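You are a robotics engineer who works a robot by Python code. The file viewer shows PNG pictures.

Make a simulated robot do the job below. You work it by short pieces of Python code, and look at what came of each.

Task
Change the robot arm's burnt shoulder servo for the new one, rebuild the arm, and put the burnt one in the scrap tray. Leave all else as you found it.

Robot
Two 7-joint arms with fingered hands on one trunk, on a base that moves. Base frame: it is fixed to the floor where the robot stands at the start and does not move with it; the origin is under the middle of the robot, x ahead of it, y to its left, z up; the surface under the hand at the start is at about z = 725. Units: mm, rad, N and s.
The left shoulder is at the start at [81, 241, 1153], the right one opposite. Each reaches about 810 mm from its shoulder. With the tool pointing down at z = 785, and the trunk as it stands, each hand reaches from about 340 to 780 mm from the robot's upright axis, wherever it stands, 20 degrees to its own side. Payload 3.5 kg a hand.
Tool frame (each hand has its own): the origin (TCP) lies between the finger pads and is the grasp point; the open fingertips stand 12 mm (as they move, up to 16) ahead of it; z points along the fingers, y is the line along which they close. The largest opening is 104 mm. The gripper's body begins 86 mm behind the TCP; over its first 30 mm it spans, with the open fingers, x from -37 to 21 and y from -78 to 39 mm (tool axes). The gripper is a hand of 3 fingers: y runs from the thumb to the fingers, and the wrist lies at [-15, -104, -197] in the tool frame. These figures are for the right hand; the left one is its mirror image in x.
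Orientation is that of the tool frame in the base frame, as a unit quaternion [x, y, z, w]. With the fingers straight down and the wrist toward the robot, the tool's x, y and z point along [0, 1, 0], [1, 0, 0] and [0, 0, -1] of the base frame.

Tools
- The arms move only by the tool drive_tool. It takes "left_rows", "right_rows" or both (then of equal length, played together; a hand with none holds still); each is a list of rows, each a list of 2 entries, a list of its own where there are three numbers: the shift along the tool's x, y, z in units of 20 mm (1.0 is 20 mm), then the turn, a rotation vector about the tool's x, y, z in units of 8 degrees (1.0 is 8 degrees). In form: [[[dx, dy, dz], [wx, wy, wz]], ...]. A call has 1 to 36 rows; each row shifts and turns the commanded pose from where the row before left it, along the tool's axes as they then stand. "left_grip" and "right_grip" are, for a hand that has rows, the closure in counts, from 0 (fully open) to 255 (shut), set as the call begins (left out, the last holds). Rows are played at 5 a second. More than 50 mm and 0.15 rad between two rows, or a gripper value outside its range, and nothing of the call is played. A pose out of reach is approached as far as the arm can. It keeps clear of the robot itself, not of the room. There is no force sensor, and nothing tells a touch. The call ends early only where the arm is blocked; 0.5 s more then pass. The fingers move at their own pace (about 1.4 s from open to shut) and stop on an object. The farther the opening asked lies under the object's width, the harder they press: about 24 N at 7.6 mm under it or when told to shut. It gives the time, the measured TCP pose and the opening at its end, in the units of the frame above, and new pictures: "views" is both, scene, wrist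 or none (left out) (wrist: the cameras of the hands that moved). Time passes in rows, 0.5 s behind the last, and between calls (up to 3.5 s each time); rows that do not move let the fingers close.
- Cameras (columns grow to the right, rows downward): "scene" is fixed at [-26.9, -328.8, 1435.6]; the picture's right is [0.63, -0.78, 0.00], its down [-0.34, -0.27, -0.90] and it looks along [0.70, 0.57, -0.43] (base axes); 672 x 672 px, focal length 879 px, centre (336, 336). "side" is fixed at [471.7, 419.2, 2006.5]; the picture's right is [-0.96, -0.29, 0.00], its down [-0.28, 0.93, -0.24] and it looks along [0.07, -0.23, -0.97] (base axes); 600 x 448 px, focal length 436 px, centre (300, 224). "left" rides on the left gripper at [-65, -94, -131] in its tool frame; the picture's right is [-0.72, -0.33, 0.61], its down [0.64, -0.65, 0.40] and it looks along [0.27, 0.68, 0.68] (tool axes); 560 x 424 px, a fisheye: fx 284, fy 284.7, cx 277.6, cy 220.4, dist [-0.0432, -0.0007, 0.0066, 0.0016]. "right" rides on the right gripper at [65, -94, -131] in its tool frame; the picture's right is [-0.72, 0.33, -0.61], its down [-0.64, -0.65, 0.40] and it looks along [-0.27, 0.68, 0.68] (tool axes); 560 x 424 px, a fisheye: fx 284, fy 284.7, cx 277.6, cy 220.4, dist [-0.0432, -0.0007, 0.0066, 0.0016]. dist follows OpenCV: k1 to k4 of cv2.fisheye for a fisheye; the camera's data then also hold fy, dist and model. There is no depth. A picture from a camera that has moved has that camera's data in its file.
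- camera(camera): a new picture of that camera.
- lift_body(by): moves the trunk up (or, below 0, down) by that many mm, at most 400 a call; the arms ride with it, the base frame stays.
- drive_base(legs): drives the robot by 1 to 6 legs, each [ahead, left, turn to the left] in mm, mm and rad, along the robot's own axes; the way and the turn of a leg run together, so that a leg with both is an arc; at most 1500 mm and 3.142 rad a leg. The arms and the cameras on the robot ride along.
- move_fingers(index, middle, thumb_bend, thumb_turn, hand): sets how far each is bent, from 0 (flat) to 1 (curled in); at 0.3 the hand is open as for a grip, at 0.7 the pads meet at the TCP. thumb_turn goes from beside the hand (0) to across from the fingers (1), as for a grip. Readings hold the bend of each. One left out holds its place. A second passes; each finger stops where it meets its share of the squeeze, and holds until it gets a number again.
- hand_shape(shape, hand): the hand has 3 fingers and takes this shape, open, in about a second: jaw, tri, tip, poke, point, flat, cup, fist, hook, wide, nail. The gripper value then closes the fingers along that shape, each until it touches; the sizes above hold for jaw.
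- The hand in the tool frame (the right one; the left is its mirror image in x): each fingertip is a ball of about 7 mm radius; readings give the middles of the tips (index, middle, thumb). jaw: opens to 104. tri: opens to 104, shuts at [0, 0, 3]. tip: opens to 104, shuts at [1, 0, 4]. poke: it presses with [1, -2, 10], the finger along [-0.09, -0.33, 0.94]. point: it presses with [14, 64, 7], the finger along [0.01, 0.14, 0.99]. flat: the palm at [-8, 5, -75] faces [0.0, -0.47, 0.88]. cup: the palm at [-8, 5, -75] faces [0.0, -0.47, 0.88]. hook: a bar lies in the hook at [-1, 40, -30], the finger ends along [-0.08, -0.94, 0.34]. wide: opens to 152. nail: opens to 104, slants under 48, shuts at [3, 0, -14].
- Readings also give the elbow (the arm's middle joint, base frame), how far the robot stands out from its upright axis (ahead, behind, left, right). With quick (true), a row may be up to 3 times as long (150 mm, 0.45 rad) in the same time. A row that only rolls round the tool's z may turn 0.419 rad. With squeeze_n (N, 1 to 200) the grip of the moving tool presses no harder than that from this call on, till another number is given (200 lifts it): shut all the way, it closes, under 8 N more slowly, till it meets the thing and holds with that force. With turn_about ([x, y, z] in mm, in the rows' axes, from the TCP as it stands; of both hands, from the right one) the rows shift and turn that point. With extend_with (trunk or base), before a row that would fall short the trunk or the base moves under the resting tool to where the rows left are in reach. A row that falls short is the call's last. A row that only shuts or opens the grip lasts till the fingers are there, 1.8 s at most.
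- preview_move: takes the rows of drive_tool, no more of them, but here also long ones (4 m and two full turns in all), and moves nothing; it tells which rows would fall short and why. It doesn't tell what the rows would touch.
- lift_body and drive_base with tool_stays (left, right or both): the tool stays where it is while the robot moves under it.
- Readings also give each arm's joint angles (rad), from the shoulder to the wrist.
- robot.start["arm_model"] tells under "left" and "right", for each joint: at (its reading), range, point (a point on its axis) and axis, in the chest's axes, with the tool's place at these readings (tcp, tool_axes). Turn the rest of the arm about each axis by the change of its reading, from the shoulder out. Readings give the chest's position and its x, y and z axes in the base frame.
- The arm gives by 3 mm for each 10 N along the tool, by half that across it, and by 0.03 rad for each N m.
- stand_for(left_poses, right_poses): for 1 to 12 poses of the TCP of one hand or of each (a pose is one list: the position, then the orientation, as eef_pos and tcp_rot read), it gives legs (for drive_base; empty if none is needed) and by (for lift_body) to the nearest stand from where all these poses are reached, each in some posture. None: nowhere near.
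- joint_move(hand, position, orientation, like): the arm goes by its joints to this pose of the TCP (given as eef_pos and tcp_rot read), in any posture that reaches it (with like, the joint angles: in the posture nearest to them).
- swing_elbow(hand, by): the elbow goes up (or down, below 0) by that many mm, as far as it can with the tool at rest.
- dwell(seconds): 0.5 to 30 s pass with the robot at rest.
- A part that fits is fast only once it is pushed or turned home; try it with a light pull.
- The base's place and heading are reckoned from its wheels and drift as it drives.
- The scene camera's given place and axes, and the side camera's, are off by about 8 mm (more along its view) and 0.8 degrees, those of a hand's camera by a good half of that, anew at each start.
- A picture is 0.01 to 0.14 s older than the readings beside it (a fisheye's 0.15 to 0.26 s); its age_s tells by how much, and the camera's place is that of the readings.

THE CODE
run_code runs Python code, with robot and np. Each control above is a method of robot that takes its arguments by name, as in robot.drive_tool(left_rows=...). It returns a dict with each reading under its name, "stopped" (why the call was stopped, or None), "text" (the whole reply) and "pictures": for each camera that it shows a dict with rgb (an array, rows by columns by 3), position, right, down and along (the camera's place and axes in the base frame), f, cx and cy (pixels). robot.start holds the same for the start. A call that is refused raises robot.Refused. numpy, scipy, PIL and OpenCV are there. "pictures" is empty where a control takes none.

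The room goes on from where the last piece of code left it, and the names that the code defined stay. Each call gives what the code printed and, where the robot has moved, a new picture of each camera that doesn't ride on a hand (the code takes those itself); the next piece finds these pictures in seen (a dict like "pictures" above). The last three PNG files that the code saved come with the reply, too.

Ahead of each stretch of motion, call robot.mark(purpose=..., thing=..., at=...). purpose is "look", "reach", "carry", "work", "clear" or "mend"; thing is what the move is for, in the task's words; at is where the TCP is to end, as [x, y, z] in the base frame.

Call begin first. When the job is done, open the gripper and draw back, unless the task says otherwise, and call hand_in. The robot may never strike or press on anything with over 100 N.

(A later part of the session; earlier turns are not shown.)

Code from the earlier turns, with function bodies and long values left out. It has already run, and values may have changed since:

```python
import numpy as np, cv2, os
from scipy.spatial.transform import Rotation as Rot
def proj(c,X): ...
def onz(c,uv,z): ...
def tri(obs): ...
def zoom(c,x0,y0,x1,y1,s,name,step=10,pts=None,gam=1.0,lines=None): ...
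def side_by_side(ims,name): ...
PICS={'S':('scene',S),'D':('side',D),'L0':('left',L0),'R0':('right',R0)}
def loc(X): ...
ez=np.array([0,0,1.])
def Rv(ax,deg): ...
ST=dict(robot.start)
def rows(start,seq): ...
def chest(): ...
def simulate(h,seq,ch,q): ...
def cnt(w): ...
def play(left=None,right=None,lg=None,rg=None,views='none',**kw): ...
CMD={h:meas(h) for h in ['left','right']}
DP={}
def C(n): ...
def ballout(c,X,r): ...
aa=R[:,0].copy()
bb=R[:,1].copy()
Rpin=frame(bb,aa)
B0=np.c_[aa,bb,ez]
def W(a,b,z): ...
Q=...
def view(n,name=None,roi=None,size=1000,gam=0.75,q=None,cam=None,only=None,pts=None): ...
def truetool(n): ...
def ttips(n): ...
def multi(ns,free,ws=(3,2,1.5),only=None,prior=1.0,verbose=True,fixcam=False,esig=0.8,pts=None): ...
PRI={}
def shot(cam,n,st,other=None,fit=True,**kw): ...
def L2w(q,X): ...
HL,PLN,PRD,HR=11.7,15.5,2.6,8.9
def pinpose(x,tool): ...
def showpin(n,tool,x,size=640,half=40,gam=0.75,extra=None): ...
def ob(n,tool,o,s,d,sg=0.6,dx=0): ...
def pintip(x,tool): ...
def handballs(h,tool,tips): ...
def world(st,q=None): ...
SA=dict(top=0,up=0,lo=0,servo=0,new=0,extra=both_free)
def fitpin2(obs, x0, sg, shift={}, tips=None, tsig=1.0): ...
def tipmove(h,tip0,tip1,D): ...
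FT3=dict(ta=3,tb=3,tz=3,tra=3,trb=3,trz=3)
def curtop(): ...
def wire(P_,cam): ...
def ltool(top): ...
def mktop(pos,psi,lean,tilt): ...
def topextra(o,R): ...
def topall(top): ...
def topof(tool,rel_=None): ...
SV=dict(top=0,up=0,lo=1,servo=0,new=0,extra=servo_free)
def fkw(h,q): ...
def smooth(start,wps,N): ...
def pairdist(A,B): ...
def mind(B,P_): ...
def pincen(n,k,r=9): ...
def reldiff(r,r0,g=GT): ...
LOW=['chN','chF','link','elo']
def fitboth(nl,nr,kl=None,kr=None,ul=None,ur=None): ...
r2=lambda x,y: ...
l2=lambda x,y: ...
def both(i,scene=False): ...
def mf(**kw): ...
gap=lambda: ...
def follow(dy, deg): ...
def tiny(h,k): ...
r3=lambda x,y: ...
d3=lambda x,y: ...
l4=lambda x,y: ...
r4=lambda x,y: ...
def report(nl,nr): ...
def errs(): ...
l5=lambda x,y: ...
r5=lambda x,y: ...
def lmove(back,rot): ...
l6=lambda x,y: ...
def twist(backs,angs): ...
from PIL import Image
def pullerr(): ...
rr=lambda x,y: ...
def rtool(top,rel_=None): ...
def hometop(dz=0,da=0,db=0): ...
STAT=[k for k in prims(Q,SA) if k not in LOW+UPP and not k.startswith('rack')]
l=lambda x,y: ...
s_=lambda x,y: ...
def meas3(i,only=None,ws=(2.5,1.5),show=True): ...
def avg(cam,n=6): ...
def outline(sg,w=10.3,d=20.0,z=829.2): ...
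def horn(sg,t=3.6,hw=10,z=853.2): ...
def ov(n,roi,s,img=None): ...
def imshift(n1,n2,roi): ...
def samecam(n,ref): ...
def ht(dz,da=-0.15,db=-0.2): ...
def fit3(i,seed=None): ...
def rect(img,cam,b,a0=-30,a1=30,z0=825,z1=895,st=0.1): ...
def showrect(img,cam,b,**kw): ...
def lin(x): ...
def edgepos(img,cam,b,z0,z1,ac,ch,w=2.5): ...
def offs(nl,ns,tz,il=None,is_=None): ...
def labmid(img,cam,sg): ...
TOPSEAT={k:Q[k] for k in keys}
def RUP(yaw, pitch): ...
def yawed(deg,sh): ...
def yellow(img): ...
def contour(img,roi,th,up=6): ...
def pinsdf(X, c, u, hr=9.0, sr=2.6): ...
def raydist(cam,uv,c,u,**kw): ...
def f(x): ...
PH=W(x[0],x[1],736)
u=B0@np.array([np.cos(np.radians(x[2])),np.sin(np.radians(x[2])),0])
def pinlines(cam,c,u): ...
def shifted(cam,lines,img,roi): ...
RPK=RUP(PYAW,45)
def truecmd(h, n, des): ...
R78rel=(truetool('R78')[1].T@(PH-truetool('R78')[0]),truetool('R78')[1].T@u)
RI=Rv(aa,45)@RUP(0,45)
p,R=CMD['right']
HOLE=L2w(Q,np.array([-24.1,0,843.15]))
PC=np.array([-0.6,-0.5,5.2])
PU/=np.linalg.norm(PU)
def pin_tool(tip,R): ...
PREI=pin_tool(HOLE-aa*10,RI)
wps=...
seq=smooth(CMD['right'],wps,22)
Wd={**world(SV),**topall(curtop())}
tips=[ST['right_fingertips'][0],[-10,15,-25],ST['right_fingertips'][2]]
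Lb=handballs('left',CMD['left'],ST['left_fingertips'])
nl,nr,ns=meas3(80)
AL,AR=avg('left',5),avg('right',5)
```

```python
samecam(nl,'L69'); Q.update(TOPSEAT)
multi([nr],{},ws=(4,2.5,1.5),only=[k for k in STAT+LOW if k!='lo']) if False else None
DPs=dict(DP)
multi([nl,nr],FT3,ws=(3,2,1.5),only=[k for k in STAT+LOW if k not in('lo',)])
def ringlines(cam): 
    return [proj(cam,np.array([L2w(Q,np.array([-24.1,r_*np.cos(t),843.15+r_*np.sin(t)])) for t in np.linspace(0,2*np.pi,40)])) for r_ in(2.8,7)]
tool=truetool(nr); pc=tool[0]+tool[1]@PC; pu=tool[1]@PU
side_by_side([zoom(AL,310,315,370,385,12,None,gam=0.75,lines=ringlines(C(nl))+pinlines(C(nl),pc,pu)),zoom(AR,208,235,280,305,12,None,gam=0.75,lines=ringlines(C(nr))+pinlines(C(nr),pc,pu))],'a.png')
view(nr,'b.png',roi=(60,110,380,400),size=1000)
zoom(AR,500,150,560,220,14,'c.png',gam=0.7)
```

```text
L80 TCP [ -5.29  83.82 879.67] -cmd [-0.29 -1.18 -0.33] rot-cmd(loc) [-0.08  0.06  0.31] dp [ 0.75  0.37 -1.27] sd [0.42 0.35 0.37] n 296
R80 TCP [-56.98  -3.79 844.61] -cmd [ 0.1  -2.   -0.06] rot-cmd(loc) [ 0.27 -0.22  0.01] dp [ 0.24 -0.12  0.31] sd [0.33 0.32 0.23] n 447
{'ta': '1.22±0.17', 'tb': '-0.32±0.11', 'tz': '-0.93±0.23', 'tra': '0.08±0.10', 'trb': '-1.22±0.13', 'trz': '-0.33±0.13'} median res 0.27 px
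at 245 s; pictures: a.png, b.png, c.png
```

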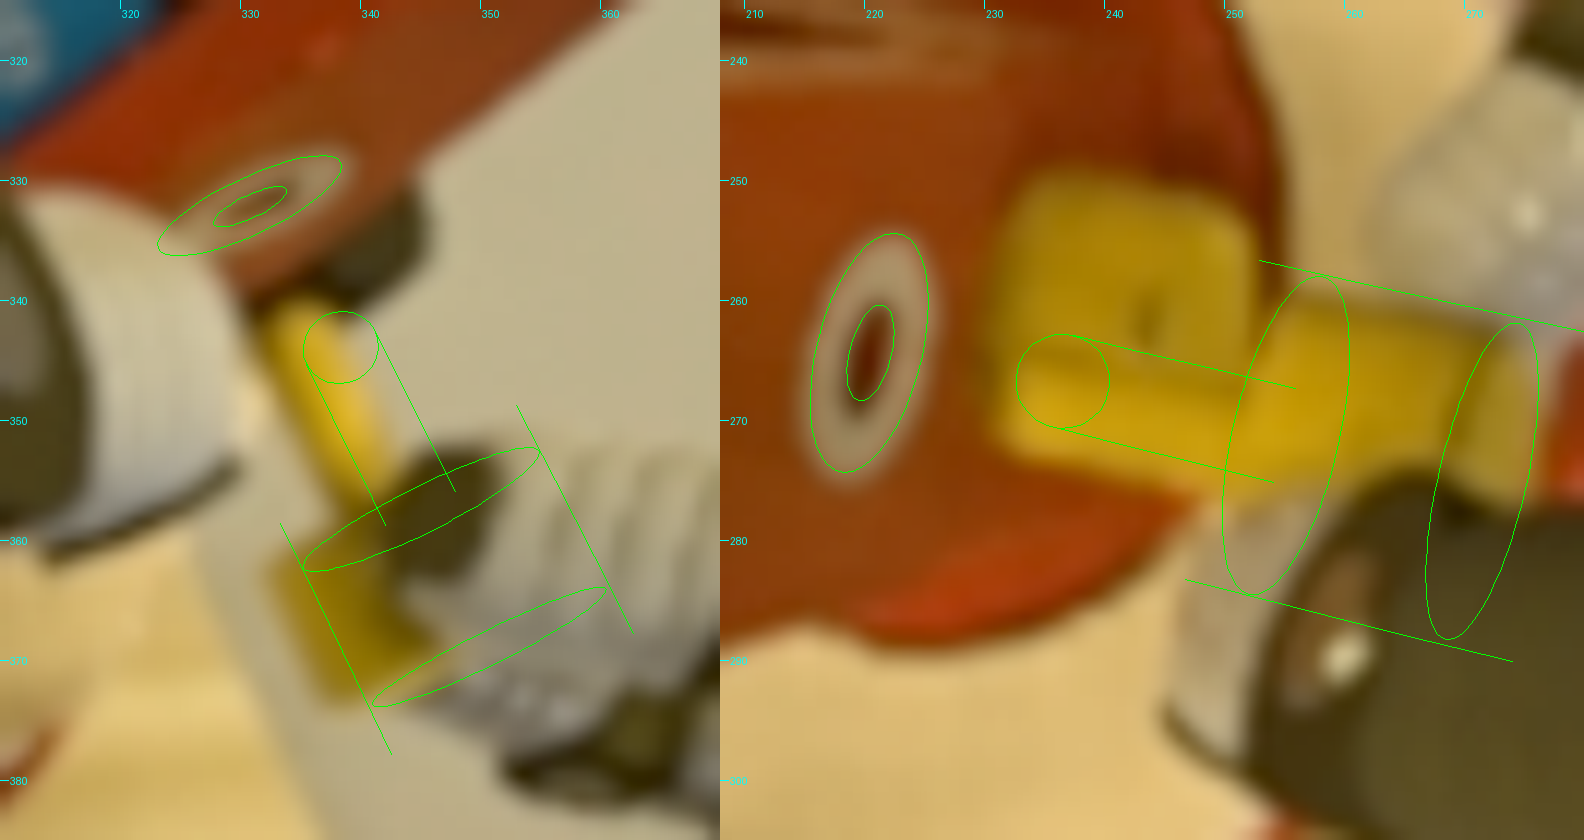

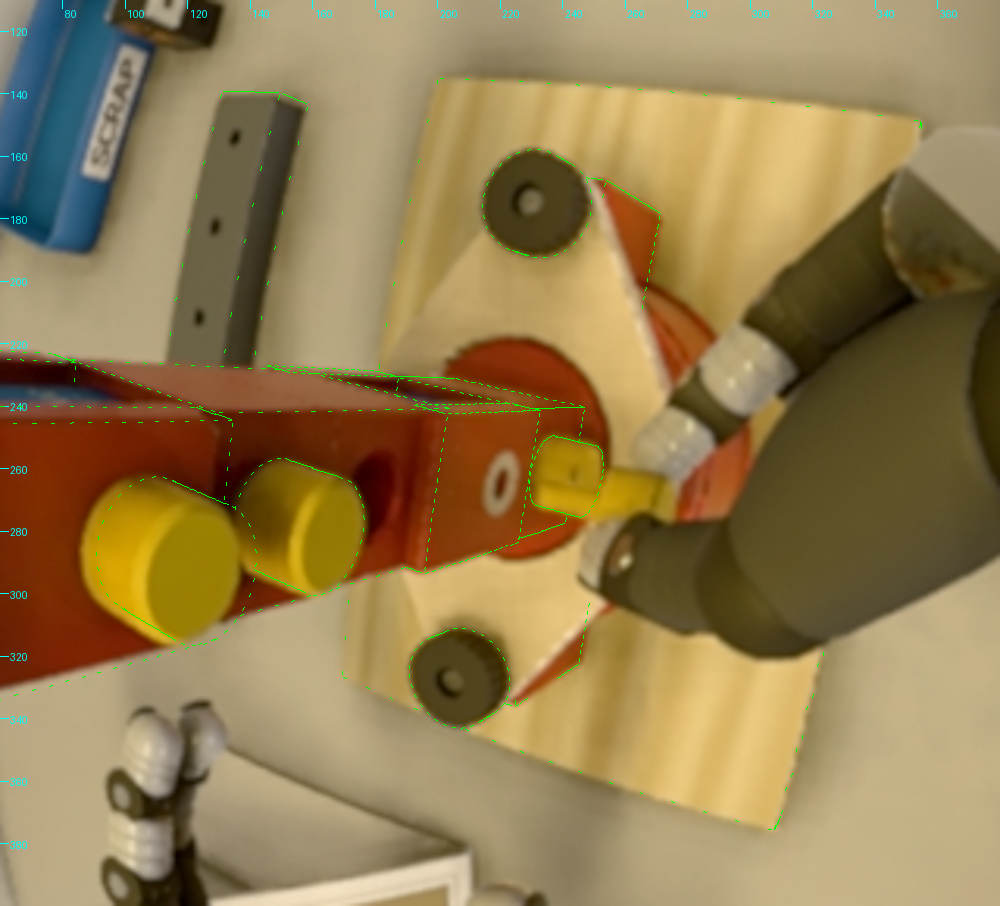

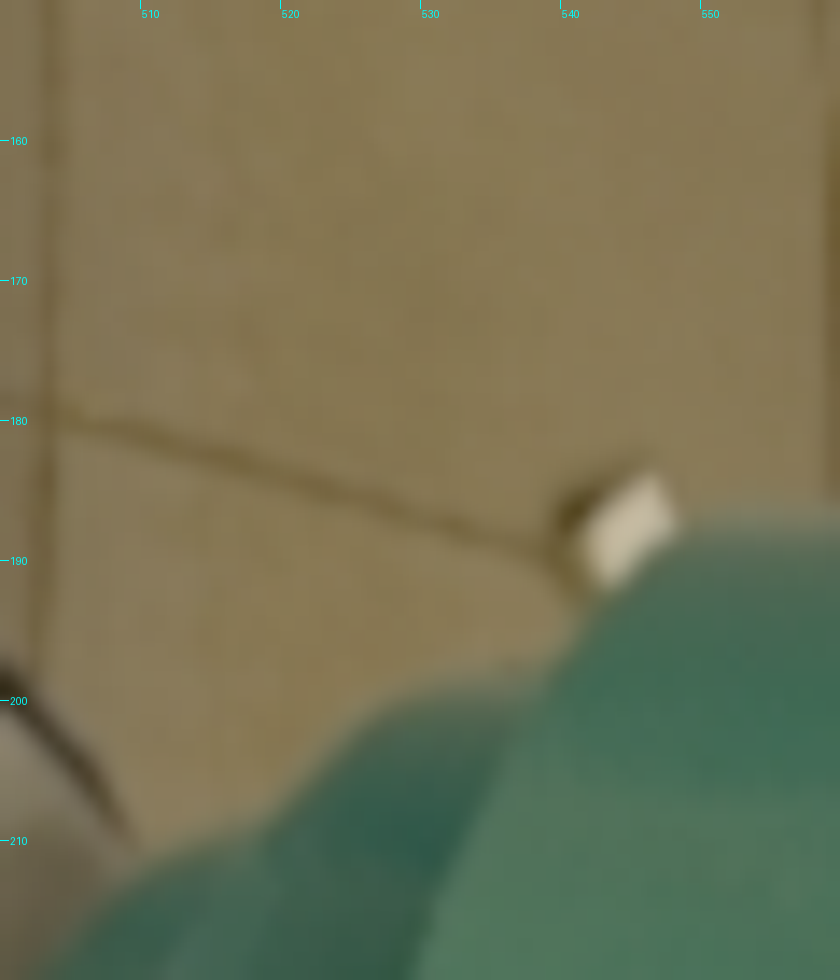

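```python
CUBE=onz(C('R80'),(545,188),12); print('cube?',CUBE.round(),loc(CUBE).round())
def ymap(img,roi,s):
    x0,y0,x1,y1=roi; y=yellow(img); im=np.clip((y-0.1)/0.9,0,1); return zoom((np.dstack([im]*3)*255).astype(np.uint8),*roi,s,None)
def gmap(img,roi,s,lo,hi):
    im=np.clip((img[...,1].astype(float)-lo)/(hi-lo),0,1); return zoom((np.dstack([im]*3)*255).astype(np.uint8),*roi,s,None)
side_by_side([zoom(AL,322,322,358,378,16,None,gam=0.7),ymap(AL,(322,322,358,378),16)],'a.png')
side_by_side([zoom(AR,210,245,280,285,11,None,gam=0.9),gmap(AR,(210,245,280,285),11,50,170)],'b.png')
zoom(C('R79'),210,245,280,285,11,'c.png',gam=0.9)
```

```text
cube? [-375.    7.   12.] [-888. -355.   12.]
at 245 s; pictures: a.png, b.png, c.png
```

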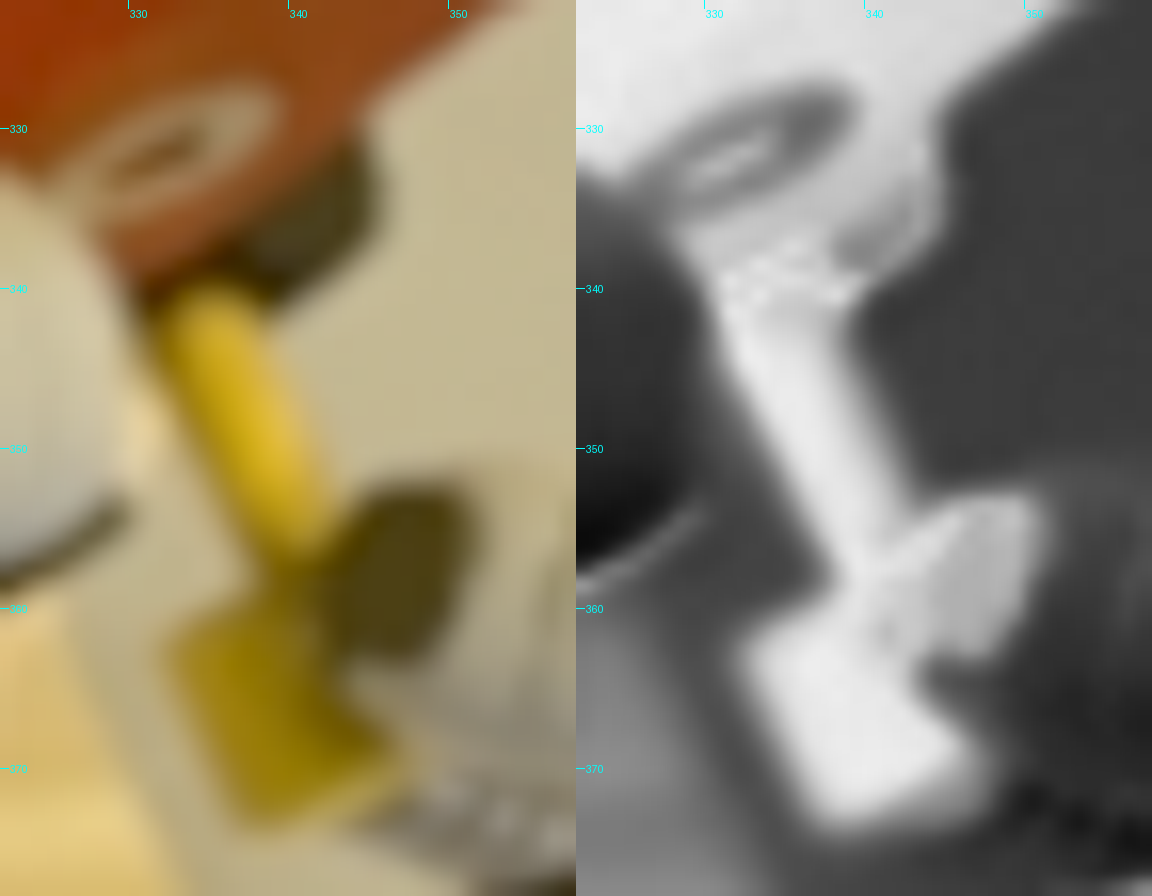

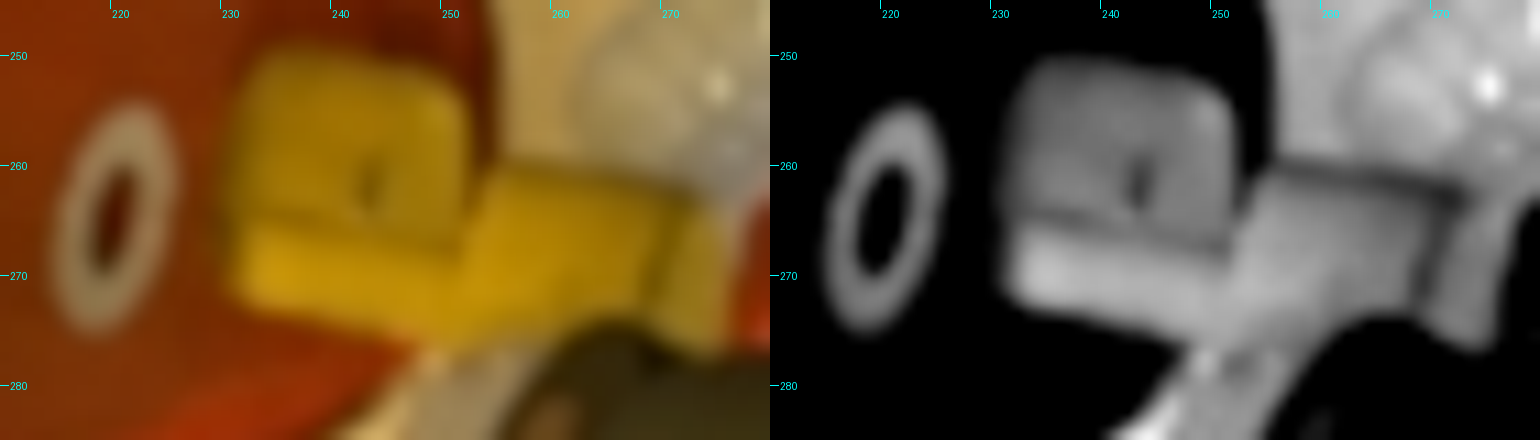

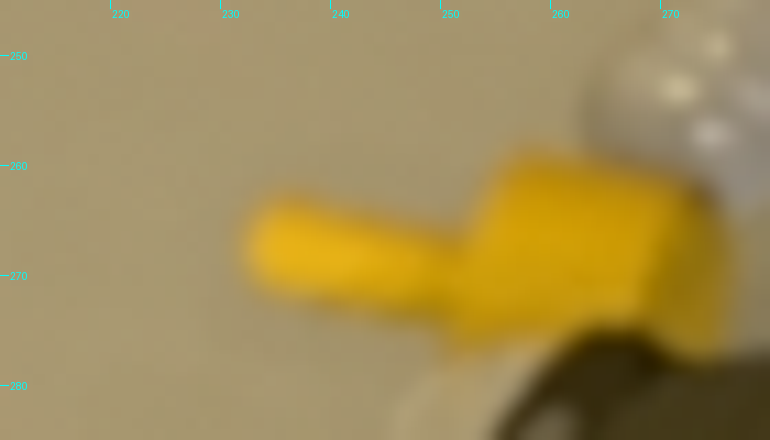

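```python
H3,res=tri([(C(nl),(331.6,331.8)),(C(nr),(220.4,264.8))]); print('hole',loc(H3).round(2),res,'model',loc(L2w(Q,np.array([-24.1,0,843.15]))).round(2))
PT_=(H3,Rpin)
obs=ob(nl,PT_,(322,322),16,{'shaft':[(160,365),(205,465),(245,555),(272,335),(305,415),(338,495)],'tip':[(208,285)],'side':[(165,660),(240,815)],'face':[(270,828)],'inner':[(200,615)]},sg=0.5)
obs+=ob(nr,PT_,(210,245),11,{'shaft':[(275,211),(440,240),(275,311),(420,340)],'tip':[(235,262)],'side':[(505,156),(600,172),(690,188)],'face':[(735,260),(722,340)],'inner':[(470,210)]},sg=0.5)
X=fitpin2(obs,[0,0,-31,0,0],[5,5,5,10,10]); tip,ax=pintip(X,PT_); print('tip - hole (a,b,z)',(B0.T@(tip-H3)).round(2),'axis',(B0.T@ax).round(3))
side_by_side([showpin(nl,PT_,X,size=760,half=32),showpin(nr,PT_,X,size=760,half=36)],'a.png')
o,R_=pinpose(X,PT_); tool=truetool(nr); print('head centre in tool',(tool[1].T@(o+R_[:,2]*HL/2-tool[0])).round(1),(tool[1].T@ax).round(3))
```

```text
hole [-22.47   1.12 842.58] [array([0. , 0.1]), array([-0.2, -0. ])] model [-22.23   1.01 841.71]
pin [  2.61  -0.49 -30.14  -2.77  -2.85] sd [0.27 0.16 0.19 0.93 1.28] tip in tool [ 1.55  0.54 -8.84] sd [0.34 0.29 0.19] shift [] res [1.3 0.8 1.1 1.  0.4 0.2 2.2 0.  0.3 0.1 0.5 3.2 1.9 0.9 0.9 0.7 0.1 0.  0.2 4.1 3.2 0.1]
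tip - hole (a,b,z) [-8.84  0.54 -1.55] axis [1.   0.05 0.05]
head centre in tool [-1.5  0.2  7.6] [ 0.7  -0.07  0.71]
at 245 s; pictures: a.png
```

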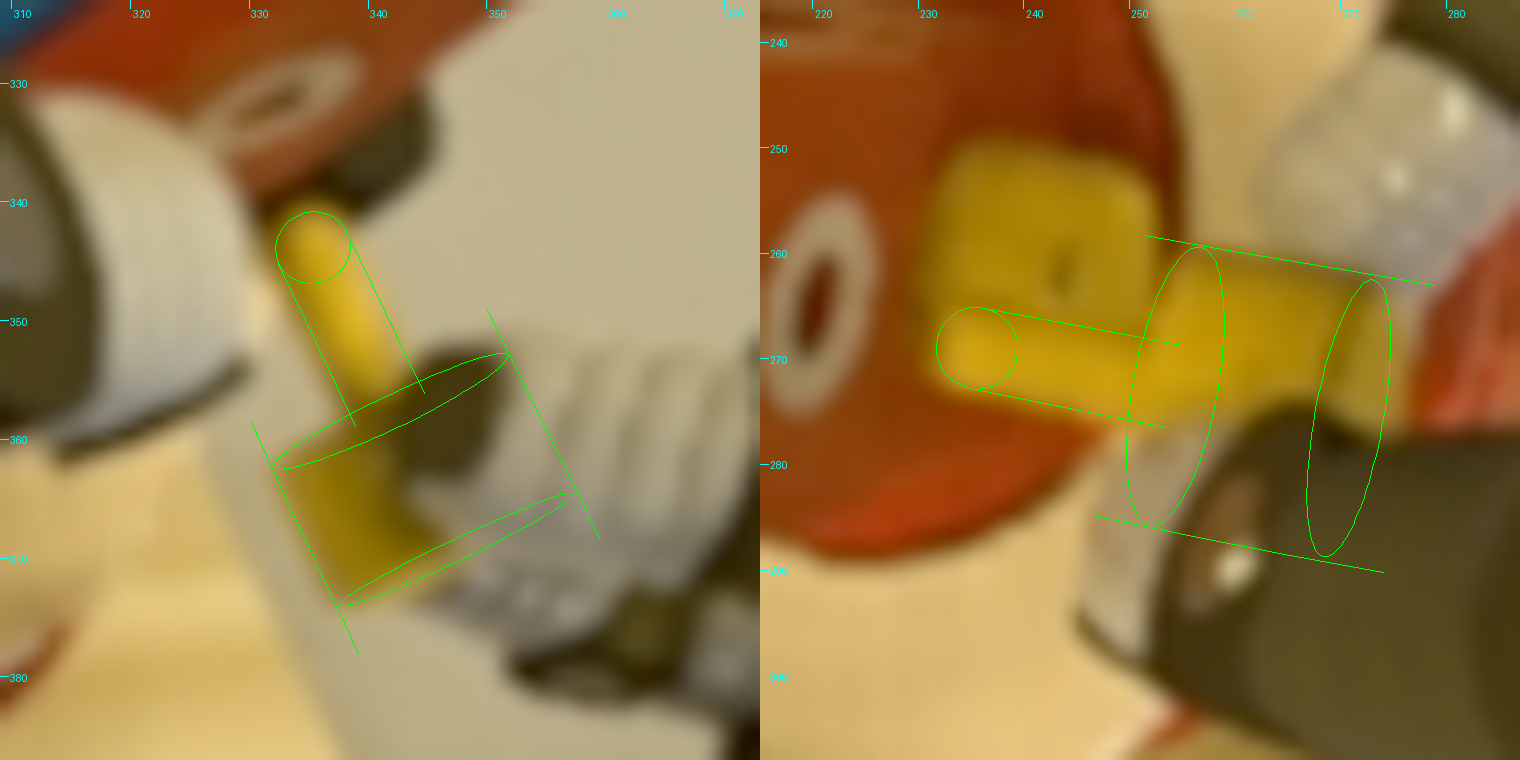

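```python
axd=aa+0.015*ez; axd/=np.linalg.norm(axd)
v=np.cross(ax,axd); D=Rot.from_rotvec(v/np.linalg.norm(v)*np.arcsin(np.linalg.norm(v))).as_matrix()
aim=H3+bb*(-0.2)+ez*0.25
robot.mark(purpose='work',thing='upper shoulder pin',at=list(map(float,tipmove('right',tip,aim+axd*10.5,D)[0])))
seq=[tipmove('right',tip,aim+axd*d,D) for d in (-6.5,-4,-1.5,1,4,7,9.5,10.5)]
r=play(right=seq)
nl,nr,ns=meas3(81); samecam(nl,'L80'); DP[nr]=PRI[nr].copy()
side_by_side([zoom(C(nl),300,300,390,390,8.5,None,gam=0.75),zoom(C(nr),200,225,290,315,8.5,None,gam=0.75)],'a.png')
```

```text
t 247.0 stopped None
right loc [-36.61  -2.04 848.  ] err(loc) [ 1.12 -0.75  0.48] rot err deg [ 0.13 -0.23  0.32] w 13.9 tips [[0.1, 14.3, 3.9], [-8.5, -1.8, -57.0], [0.1, -13.6, 3.6]] q [0.614, 0.895, -1.669, 2.262, -0.065, -1.548, -2.288] el [-139. -277. 1100.]
L81 tool(cam) [ -4.01  83.55 878.76] minus cmd [ 0.99 -1.45 -1.24] rot [-0.06  0.2   0.39] minus reading [ 0.2   0.84 -2.64]
R81 tool(cam) [-38.03  -3.89 847.23] minus cmd [-0.3  -2.6  -0.29] rot [ 0.11 -0.21  0.3 ] minus reading [-1.42 -1.85 -0.77]
at 247 s; pictures: scene, side, a.png
```

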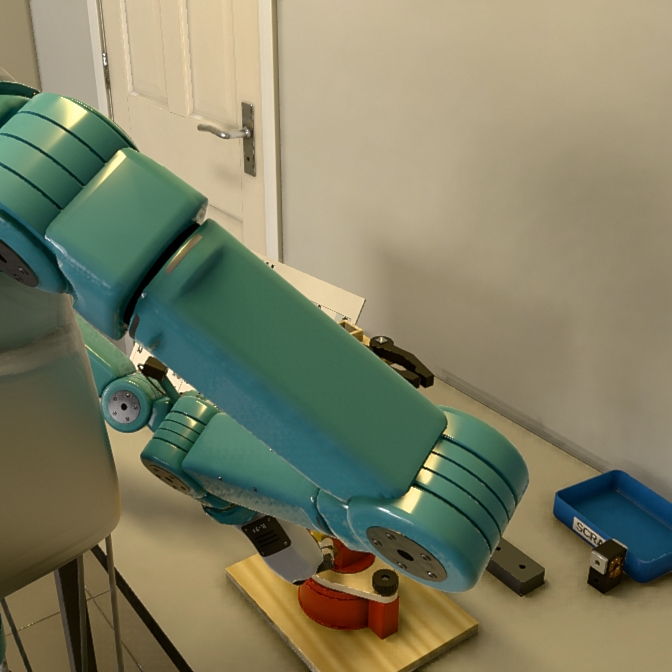

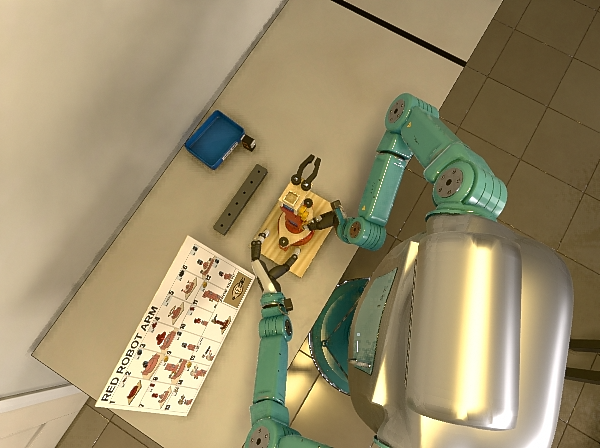

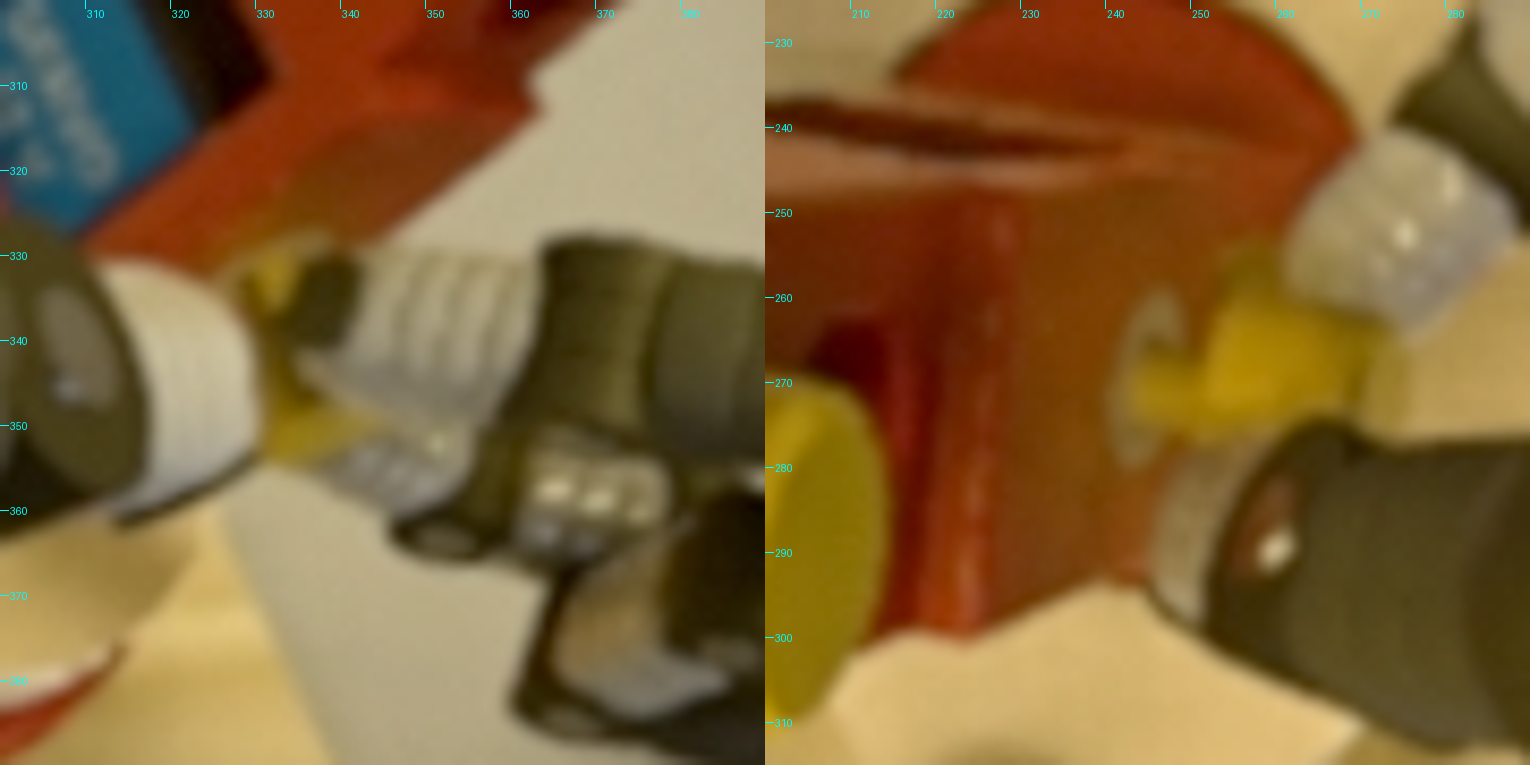

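```python
multi([nr],FT3,ws=(3,2,1.5),only=[k for k in STAT+LOW if k not in('lo',)],verbose=True)
tool=truetool(nr); p,R=CMD['right']
idx=tool[0]+tool[1]@np.array([0.2,7+12,4.0])   # index ball at a 24 mm opening
goal=H3-axd*(5.7+11.7+7+3.5); d=goal-idx; print('index now',loc(idx).round(1),'goal',loc(goal).round(1),(B0.T@d).round(1))
da_=aa*(d@aa); dl=d-da_
seq=[(p,R),(p-aa*1,R),(p+da_*0.45,R),(p+da_*0.95+dl*0.05,R),(p+da_*1.1+dl*0.45,R),(p+da_*1.08+dl*0.88,R),(p+d,R)]
r=play(right=seq,rg=cnt(25))
nl,nr,ns=meas3(82); samecam(nl,'L80'); DP[nr]=PRI[nr].copy()
multi([nr],FT3,ws=(3,2,1.5),only=[k for k in STAT+LOW if k not in('lo',)],verbose=True)
tt=ttips(nr); print('index',(B0.T@(tt[0]-H3)).round(1))
pc=H3-axd*(5.7+HL/2)
side_by_side([zoom(C(nl),300,300,390,390,8.5,None,gam=0.75,lines=pinlines(C(nl),pc,axd)[:4]+[ballout(C(nl),tt[0],7)]),zoom(C(nr),215,195,305,285,8.5,None,gam=0.75,lines=pinlines(C(nr),pc,axd)[:4]+[ballout(C(nr),tt[0],7)])],'a.png')
```

```text
R81 TCP [-39.26  -2.2  847.24] -cmd [-1.53 -0.91 -0.28] rot-cmd(loc) [ 0.16 -0.19  0.13] dp [ 1.05  1.97 -0.37] sd [0.37 0.31 0.26] n 418
{'ta': '0.96±0.28', 'tb': '-0.32±0.13', 'tz': '0.20±0.58', 'tra': '0.17±0.11', 'trb': '-1.40±0.22', 'trz': '-0.11±0.14'} median res 0.27 px
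index now [-37.3 -13.8 831.8] goal [-50.4   1.1 842.2] [-13.1  14.9  10.4]
t 249.8 stopped None
right loc [-50.65  11.59 857.9 ] err(loc) [ 0.13 -2.02 -0.  ] rot err deg [ 0.13 -0.23  0.32] w 23.2 tips [[0.7, 19.7, 3.9], [-8.1, -3.6, -47.8], [0.1, -20.1, 3.2]] q [0.604, 0.843, -1.669, 2.297, -0.072, -1.637, -2.288] el [-136. -264. 1092.]
L82 tool(cam) [ -4.03  83.65 878.76] minus cmd [ 0.97 -1.35 -1.24] rot [-0.06  0.2   0.39] minus reading [ 0.17  0.94 -2.64]
R82 tool(cam) [-49.83  11.16 856.94] minus cmd [ 0.95 -2.46 -0.96] rot [ 0.13 -0.33  0.35] minus reading [ 0.82 -0.44 -0.96]
R82 TCP [-51.76  11.28 857.44] -cmd [-0.98 -2.33 -0.46] rot-cmd(loc) [ 0.14 -0.23  0.19] dp [ 1.56  0.65 -1.04] sd [0.39 0.34 0.26] n 440
{'ta': '1.08±0.30', 'tb': '-0.39±0.13', 'tz': '2.90±0.62', 'tra': '-0.37±0.10', 'trb': '-2.67±0.20', 'trz': '1.92±0.15'} median res 0.21 px
index [-27.1  -2.2  -0.8]
at 250 s; pictures: scene, side, a.png
```

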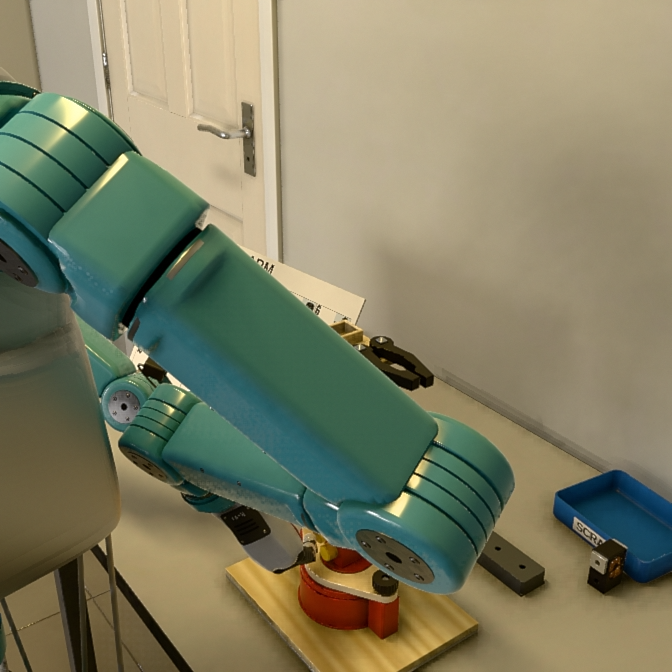

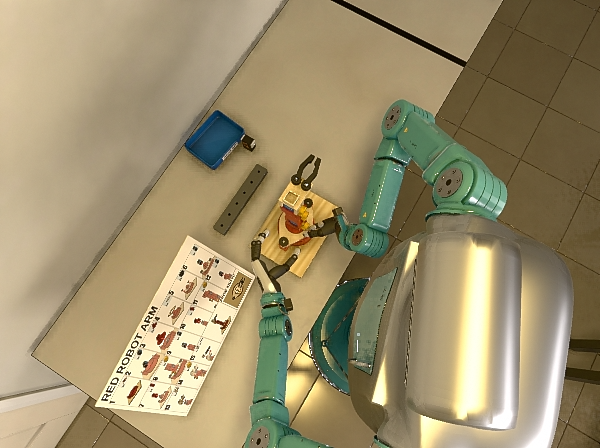

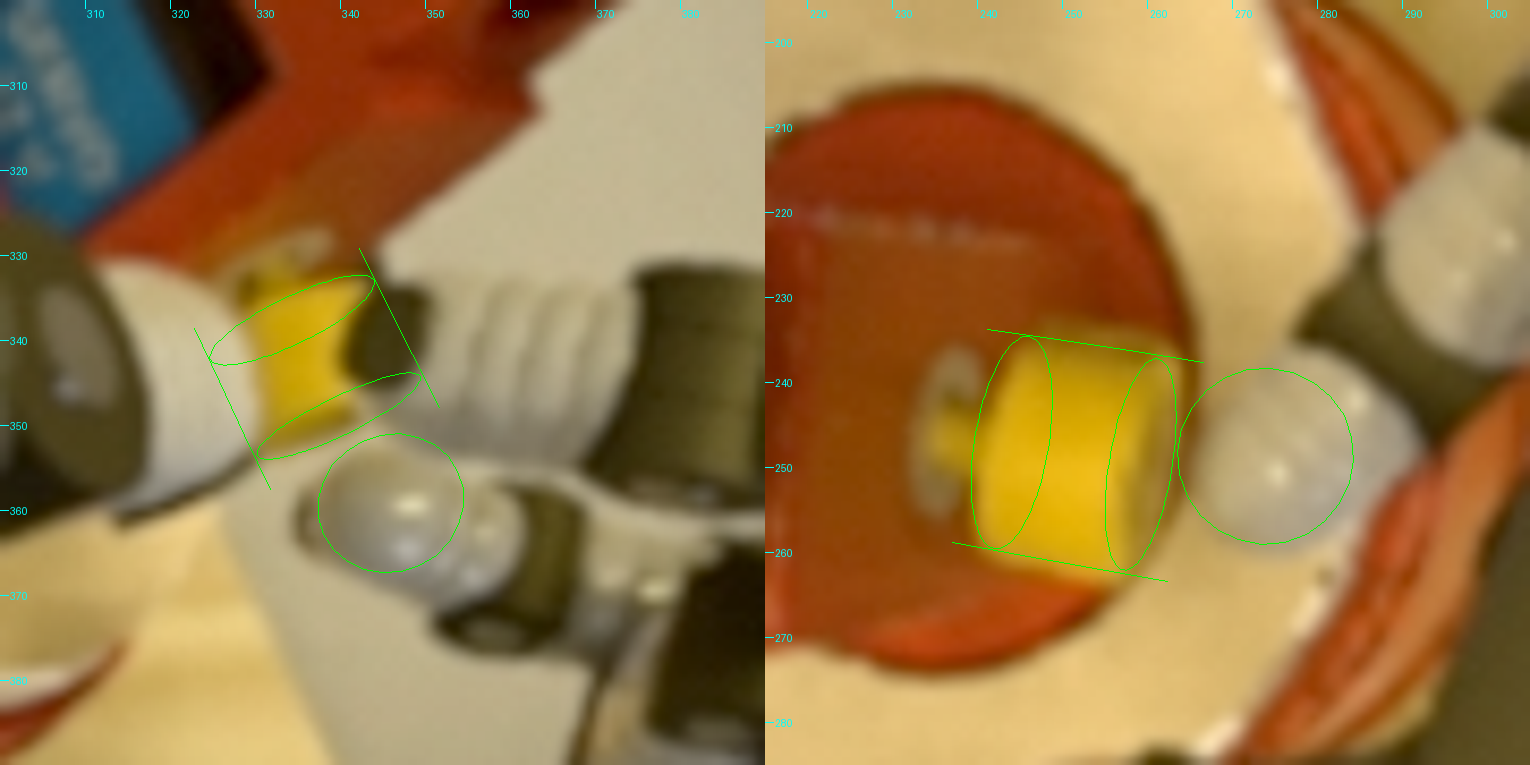

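```python
p,R=CMD['right']
r=play(right=[(p+axd*d+bb*min(1.2,0.5*d)+ez*min(0.5,0.2*d),R) for d in (2,4.5,7,9,10.5,11.2)])
nl,nr,ns=meas3(83); samecam(nl,'L80'); DP[nr]=PRI[nr].copy(); Q.update(TOPSEAT)
multi([nr],{'ta':1,'tb':1,'tra':1,'trb':1,'trz':1},ws=(3,2,1.5),only=[k for k in STAT+LOW if k not in('lo',)],verbose=True)
tt=ttips(nr); print('index',(B0.T@(tt[0]-H3)).round(1),imshift('L80',nl,(180,330,260,410)))
pc=H3-axd*(HL/2)
side_by_side([zoom(C(nl),300,300,390,390,8.5,None,gam=0.75,lines=pinlines(C(nl),pc,axd)[:4]+[ballout(C(nl),tt[0],7)]),zoom(C(nr),215,195,305,285,8.5,None,gam=0.75,lines=pinlines(C(nr),pc,axd)[:4]+[ballout(C(nr),tt[0],7)])],'a.png')
```

```text
t 251.4 stopped None
right loc [-41.31  11.83 859.  ] err(loc) [-1.73 -2.99  0.43] rot err deg [0.32 0.12 0.23] w 25.7 tips [[0.2, 18.8, 3.5], [-7.5, -4.3, -47.1], [0.1, -20.1, 3.2]] q [0.623, 0.85, -1.653, 2.288, -0.037, -1.616, -2.304] el [-134. -264. 1098.]
L83 tool(cam) [ -5.87  83.34 879.3 ] minus cmd [-0.87 -1.66 -0.7 ] rot [-0.01  0.05 -0.27] minus reading [-1.26  1.05 -1.8 ]
R83 tool(cam) [-41.91  12.59 858.88] minus cmd [-2.32 -2.22  0.31] rot [0.18 0.24 0.43] minus reading [-0.59  0.77 -0.12]
R83 TCP [-42.7   12.97 858.15] -cmd [-3.12 -1.85 -0.42] rot-cmd(loc) [0.1  0.26 0.23] dp [1.   0.74 0.47] sd [0.38 0.32 0.25] n 397
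{'ta': '-2.08±0.36', 'tb': '-0.03±0.12', 'tra': '-0.10±0.10', 'trb': '0.30±0.30', 'trz': '0.66±0.15'} median res 0.27 px
index [-18.7   0.1   0.5] (array([ 0.51, -0.34], dtype=float32), 0.9844)
at 251 s; pictures: scene, side, a.png
```

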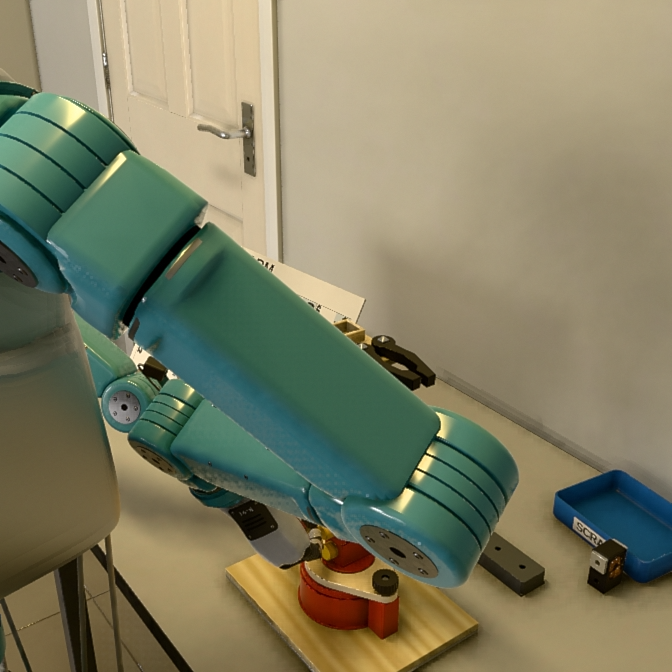

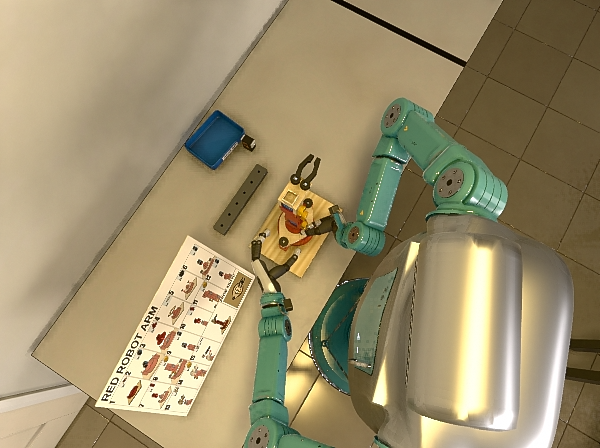

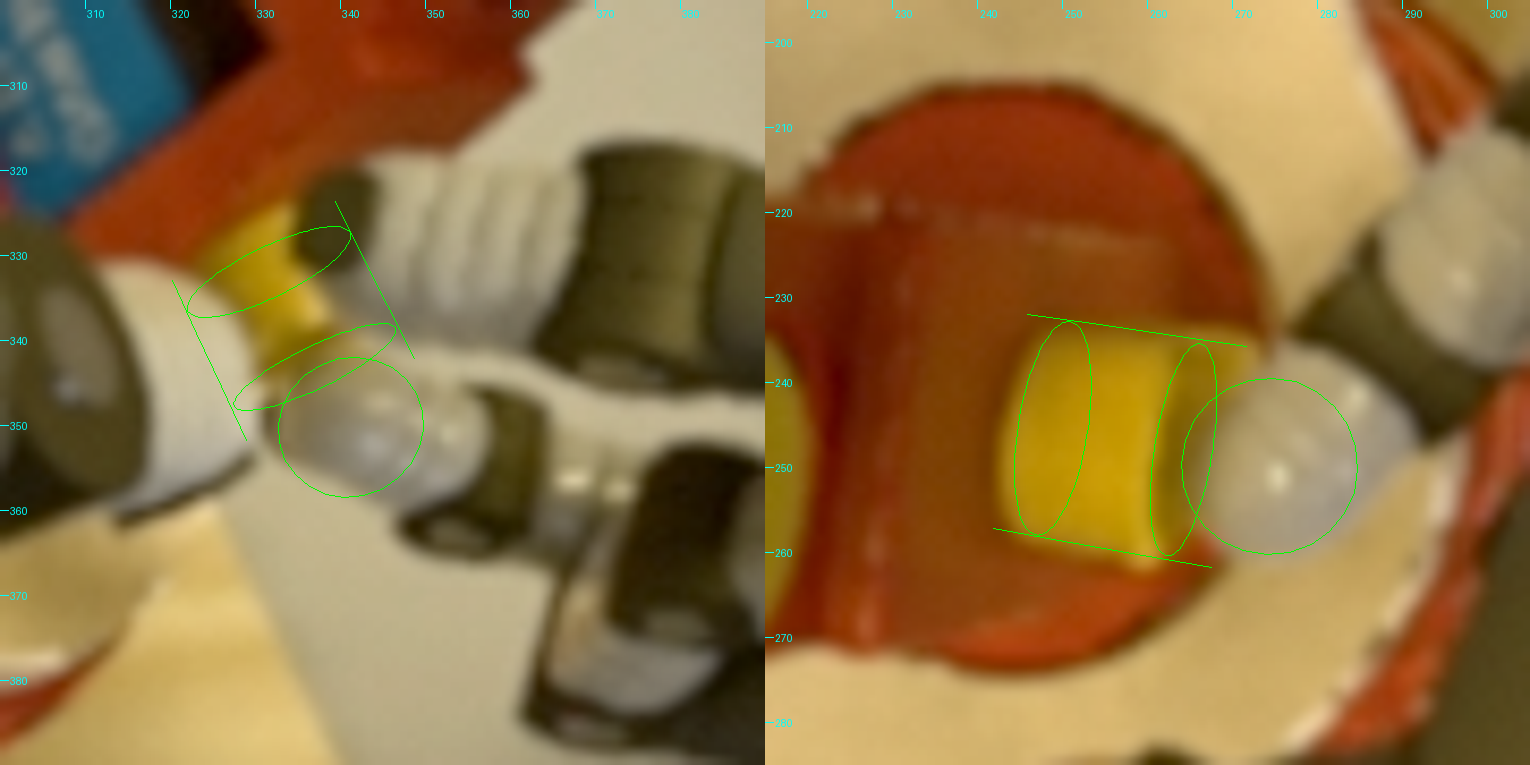

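```python
print(ST['text'][:2500] if 'text' in ST else ST.keys())
Rd=np.array([[0,1,0],[1,0,0],[0,0,-1.]]).T
def pose(p,R): return list(map(float,p))+list(map(float,Rot.from_matrix(R).as_quat()))
for z in (14,40,70,100,150,200):
    out=[]
    for yaw in (180,):
        for tilt in (0,25,-25):
            R=Rv(ez,yaw)@Rv([0,1,0],tilt)@Rd
            try: r=robot.stand_for(right_poses=[pose([-375,7,z],R)]); out.append((tilt,r['text'][:160] if isinstance(r,dict) else r))
            except Exception as e: out.append((tilt,str(e)[:100]))
    print(z,out)
```

```text
t: 251.4
left_eef_pos: [589.0, 210.4, 881.1]
left_tcp_rot: [0.605, 0.469, -0.51, 0.392]
left_gripper_width: 77.8
left_shape: jaw
left_bend: [0.4, 0.39, 0.41, 0.99]
left_fingertips: [[-6.1, 47.5, 3.3], [11.1, 46.9, 4.2], [-0.3, -47.1, 2.7]]
left_joint angles: [0.831, 0.255, -1.796, 1.269, 1.203, 0.438, 1.154]
left_elbow: [464.8, 639.8, 1061.3]
right_eef_pos: [535.9, 151.3, 859.0]
right_tcp_rot: [0.827, -0.279, 0.385, -0.299]
right_gripper_width: 25.7
right_shape: tip
right_bend: [0.61, 0.93, 0.61, 1.0]
right_fingertips: [[0.2, 18.8, 3.5], [-7.5, -4.3, -47.1], [0.1, -20.1, 3.2]]
right_joint angles: [0.623, 0.85, -1.653, 2.288, -0.037, -1.616, -2.304]
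right_elbow: [376.9, -93.0, 1097.9]
right joints allow a turn about the tool's z of: [6.283, -1.222]
trunk travel left (down, up): [-380.0, 374.0]
robot x, y, heading: [214.6, 359.8, 0.007]
stands out: [453.0, 240.0, 361.0, 511.0]
chest position: [242.6, 354.1, 1284.0]
chest axes: [[0.9974, 0.001, -0.0724], [-0.001, 1.0, -0.0002], [0.0724, 0.0002, 0.9974]]
14 [(0, 'legs: None\nby: None'), (25, 'legs: None\nby: None'), (-25, 'legs: None\nby: None')]
40 [(0, 'legs: None\nby: None'), (25, 'legs: None\nby: None'), (-25, 'legs: None\nby: None')]
70 [(0, 'legs: None\nby: None'), (25, 'legs: None\nby: None'), (-25, 'legs: None\nby: None')]
100 [(0, 'legs: None\nby: None'), (25, 'legs: None\nby: None'), (-25, 'legs: None\nby: None')]
150 [(0, 'legs: None\nby: None'), (25, 'legs: None\nby: None'), (-25, 'legs: None\nby: None')]
200 [(0, 'legs: None\nby: None'), (25, 'legs: None\nby: None'), (-25, 'legs: None\nby: None')]
at 251 s; pictures: scene, side
```

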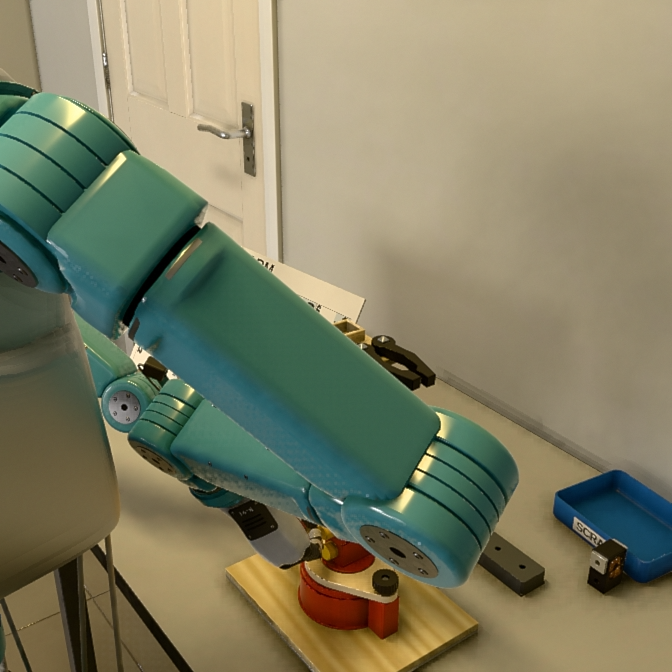

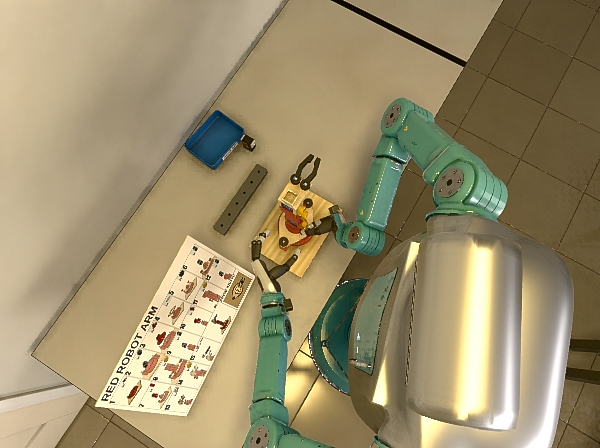

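```python
def sf(p,R,h='right'):
    try:
        r=robot.stand_for(**{h+'_poses':[pose(p,R)]}); return r['legs'],r['by']
    except Exception as e: return 'err',str(e)[:80]
for z in (500,400,300,250,200,150,100,50,14):
    out=[]
    for dx,dy in ((450,-240),(300,-400)):
        for tilt in (0,27):
            R=Rv([0,1,0],tilt)@Rd
            out.append(sf([214.6+dx,359.8+dy,z],R))
    print(z,out)
print(robot.start['text'][:1500])
```

```text
500 [([], -200.0), ([], -300.0), ([], -200.0), ([], -200.0)]
400 [([], -300.0), ([], -300.0), ([], -300.0), ([], -300.0)]
300 [([[0.0, 0.0, 0.262]], -300.0), ([[0.0, 0.0, 0.262]], -300.0), ([], -300.0), ([], -300.0)]
250 [([[0.0, 0.0, 0.262]], -300.0), ([[0.0, 0.0, 0.524]], -300.0), ([[-75.0, -150.0, 0.0]], -300.0), ([], -300.0)]
200 [(None, None), (None, None), (None, None), (None, None)]
150 [(None, None), (None, None), (None, None), (None, None)]
100 [(None, None), (None, None), (None, None), (None, None)]
50 [(None, None), (None, None), (None, None), (None, None)]
14 [(None, None), (None, None), (None, None), (None, None)]
t: 0.0
left_eef_pos: [449.4, 346.9, 1298.1]
left_tcp_rot: [0.707, 0.707, 0.0, 0.0]
left_gripper_width: 103.8
left_shape: jaw
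left_bend: [0.3, 0.3, 0.3, 0.97]
left_fingertips: [[-6.1, 58.5, 3.3], [10.9, 59.1, 3.9], [-0.3, -58.7, 1.7]]
left_joint angles: [2.302, 0.977, -1.061, 1.583, 1.524, -2.011, 0.583]
left_elbow: [235.5, 479.1, 1262.8]
right_eef_pos: [560.9, -88.0, 1268.7]
right_tcp_rot: [0.707, 0.707, 0.0, 0.0]
right_gripper_width: 103.5
right_shape: jaw
right_bend: [0.3, 0.3, 0.3, 0.97]
right_fingertips: [[5.7, 58.0, 2.8], [-11.7, 59.4, 3.8], [0.1, -58.2, 1.6]]
right_joint angles: [2.061, 0.178, -0.873, 1.227, 1.0, -2.011, 0.801]
right_elbow: [360.3, -272.6, 1264.4]
trunk travel left (down, up): [-250.0, 504.0]
robot x, y, heading: [3.6, -0.7, 0.002]
stands out: [636.0, 240.0, 549.0, 349.0]
chest position: [61.6, -0.9, 1155.9]
chest axes: [[0.9853, 0.0, -0.1709], [0.0, 1.0, 0.0], [0.1709, 0.0, 0.9853]]
at 251 s; pictures: scene, side
```

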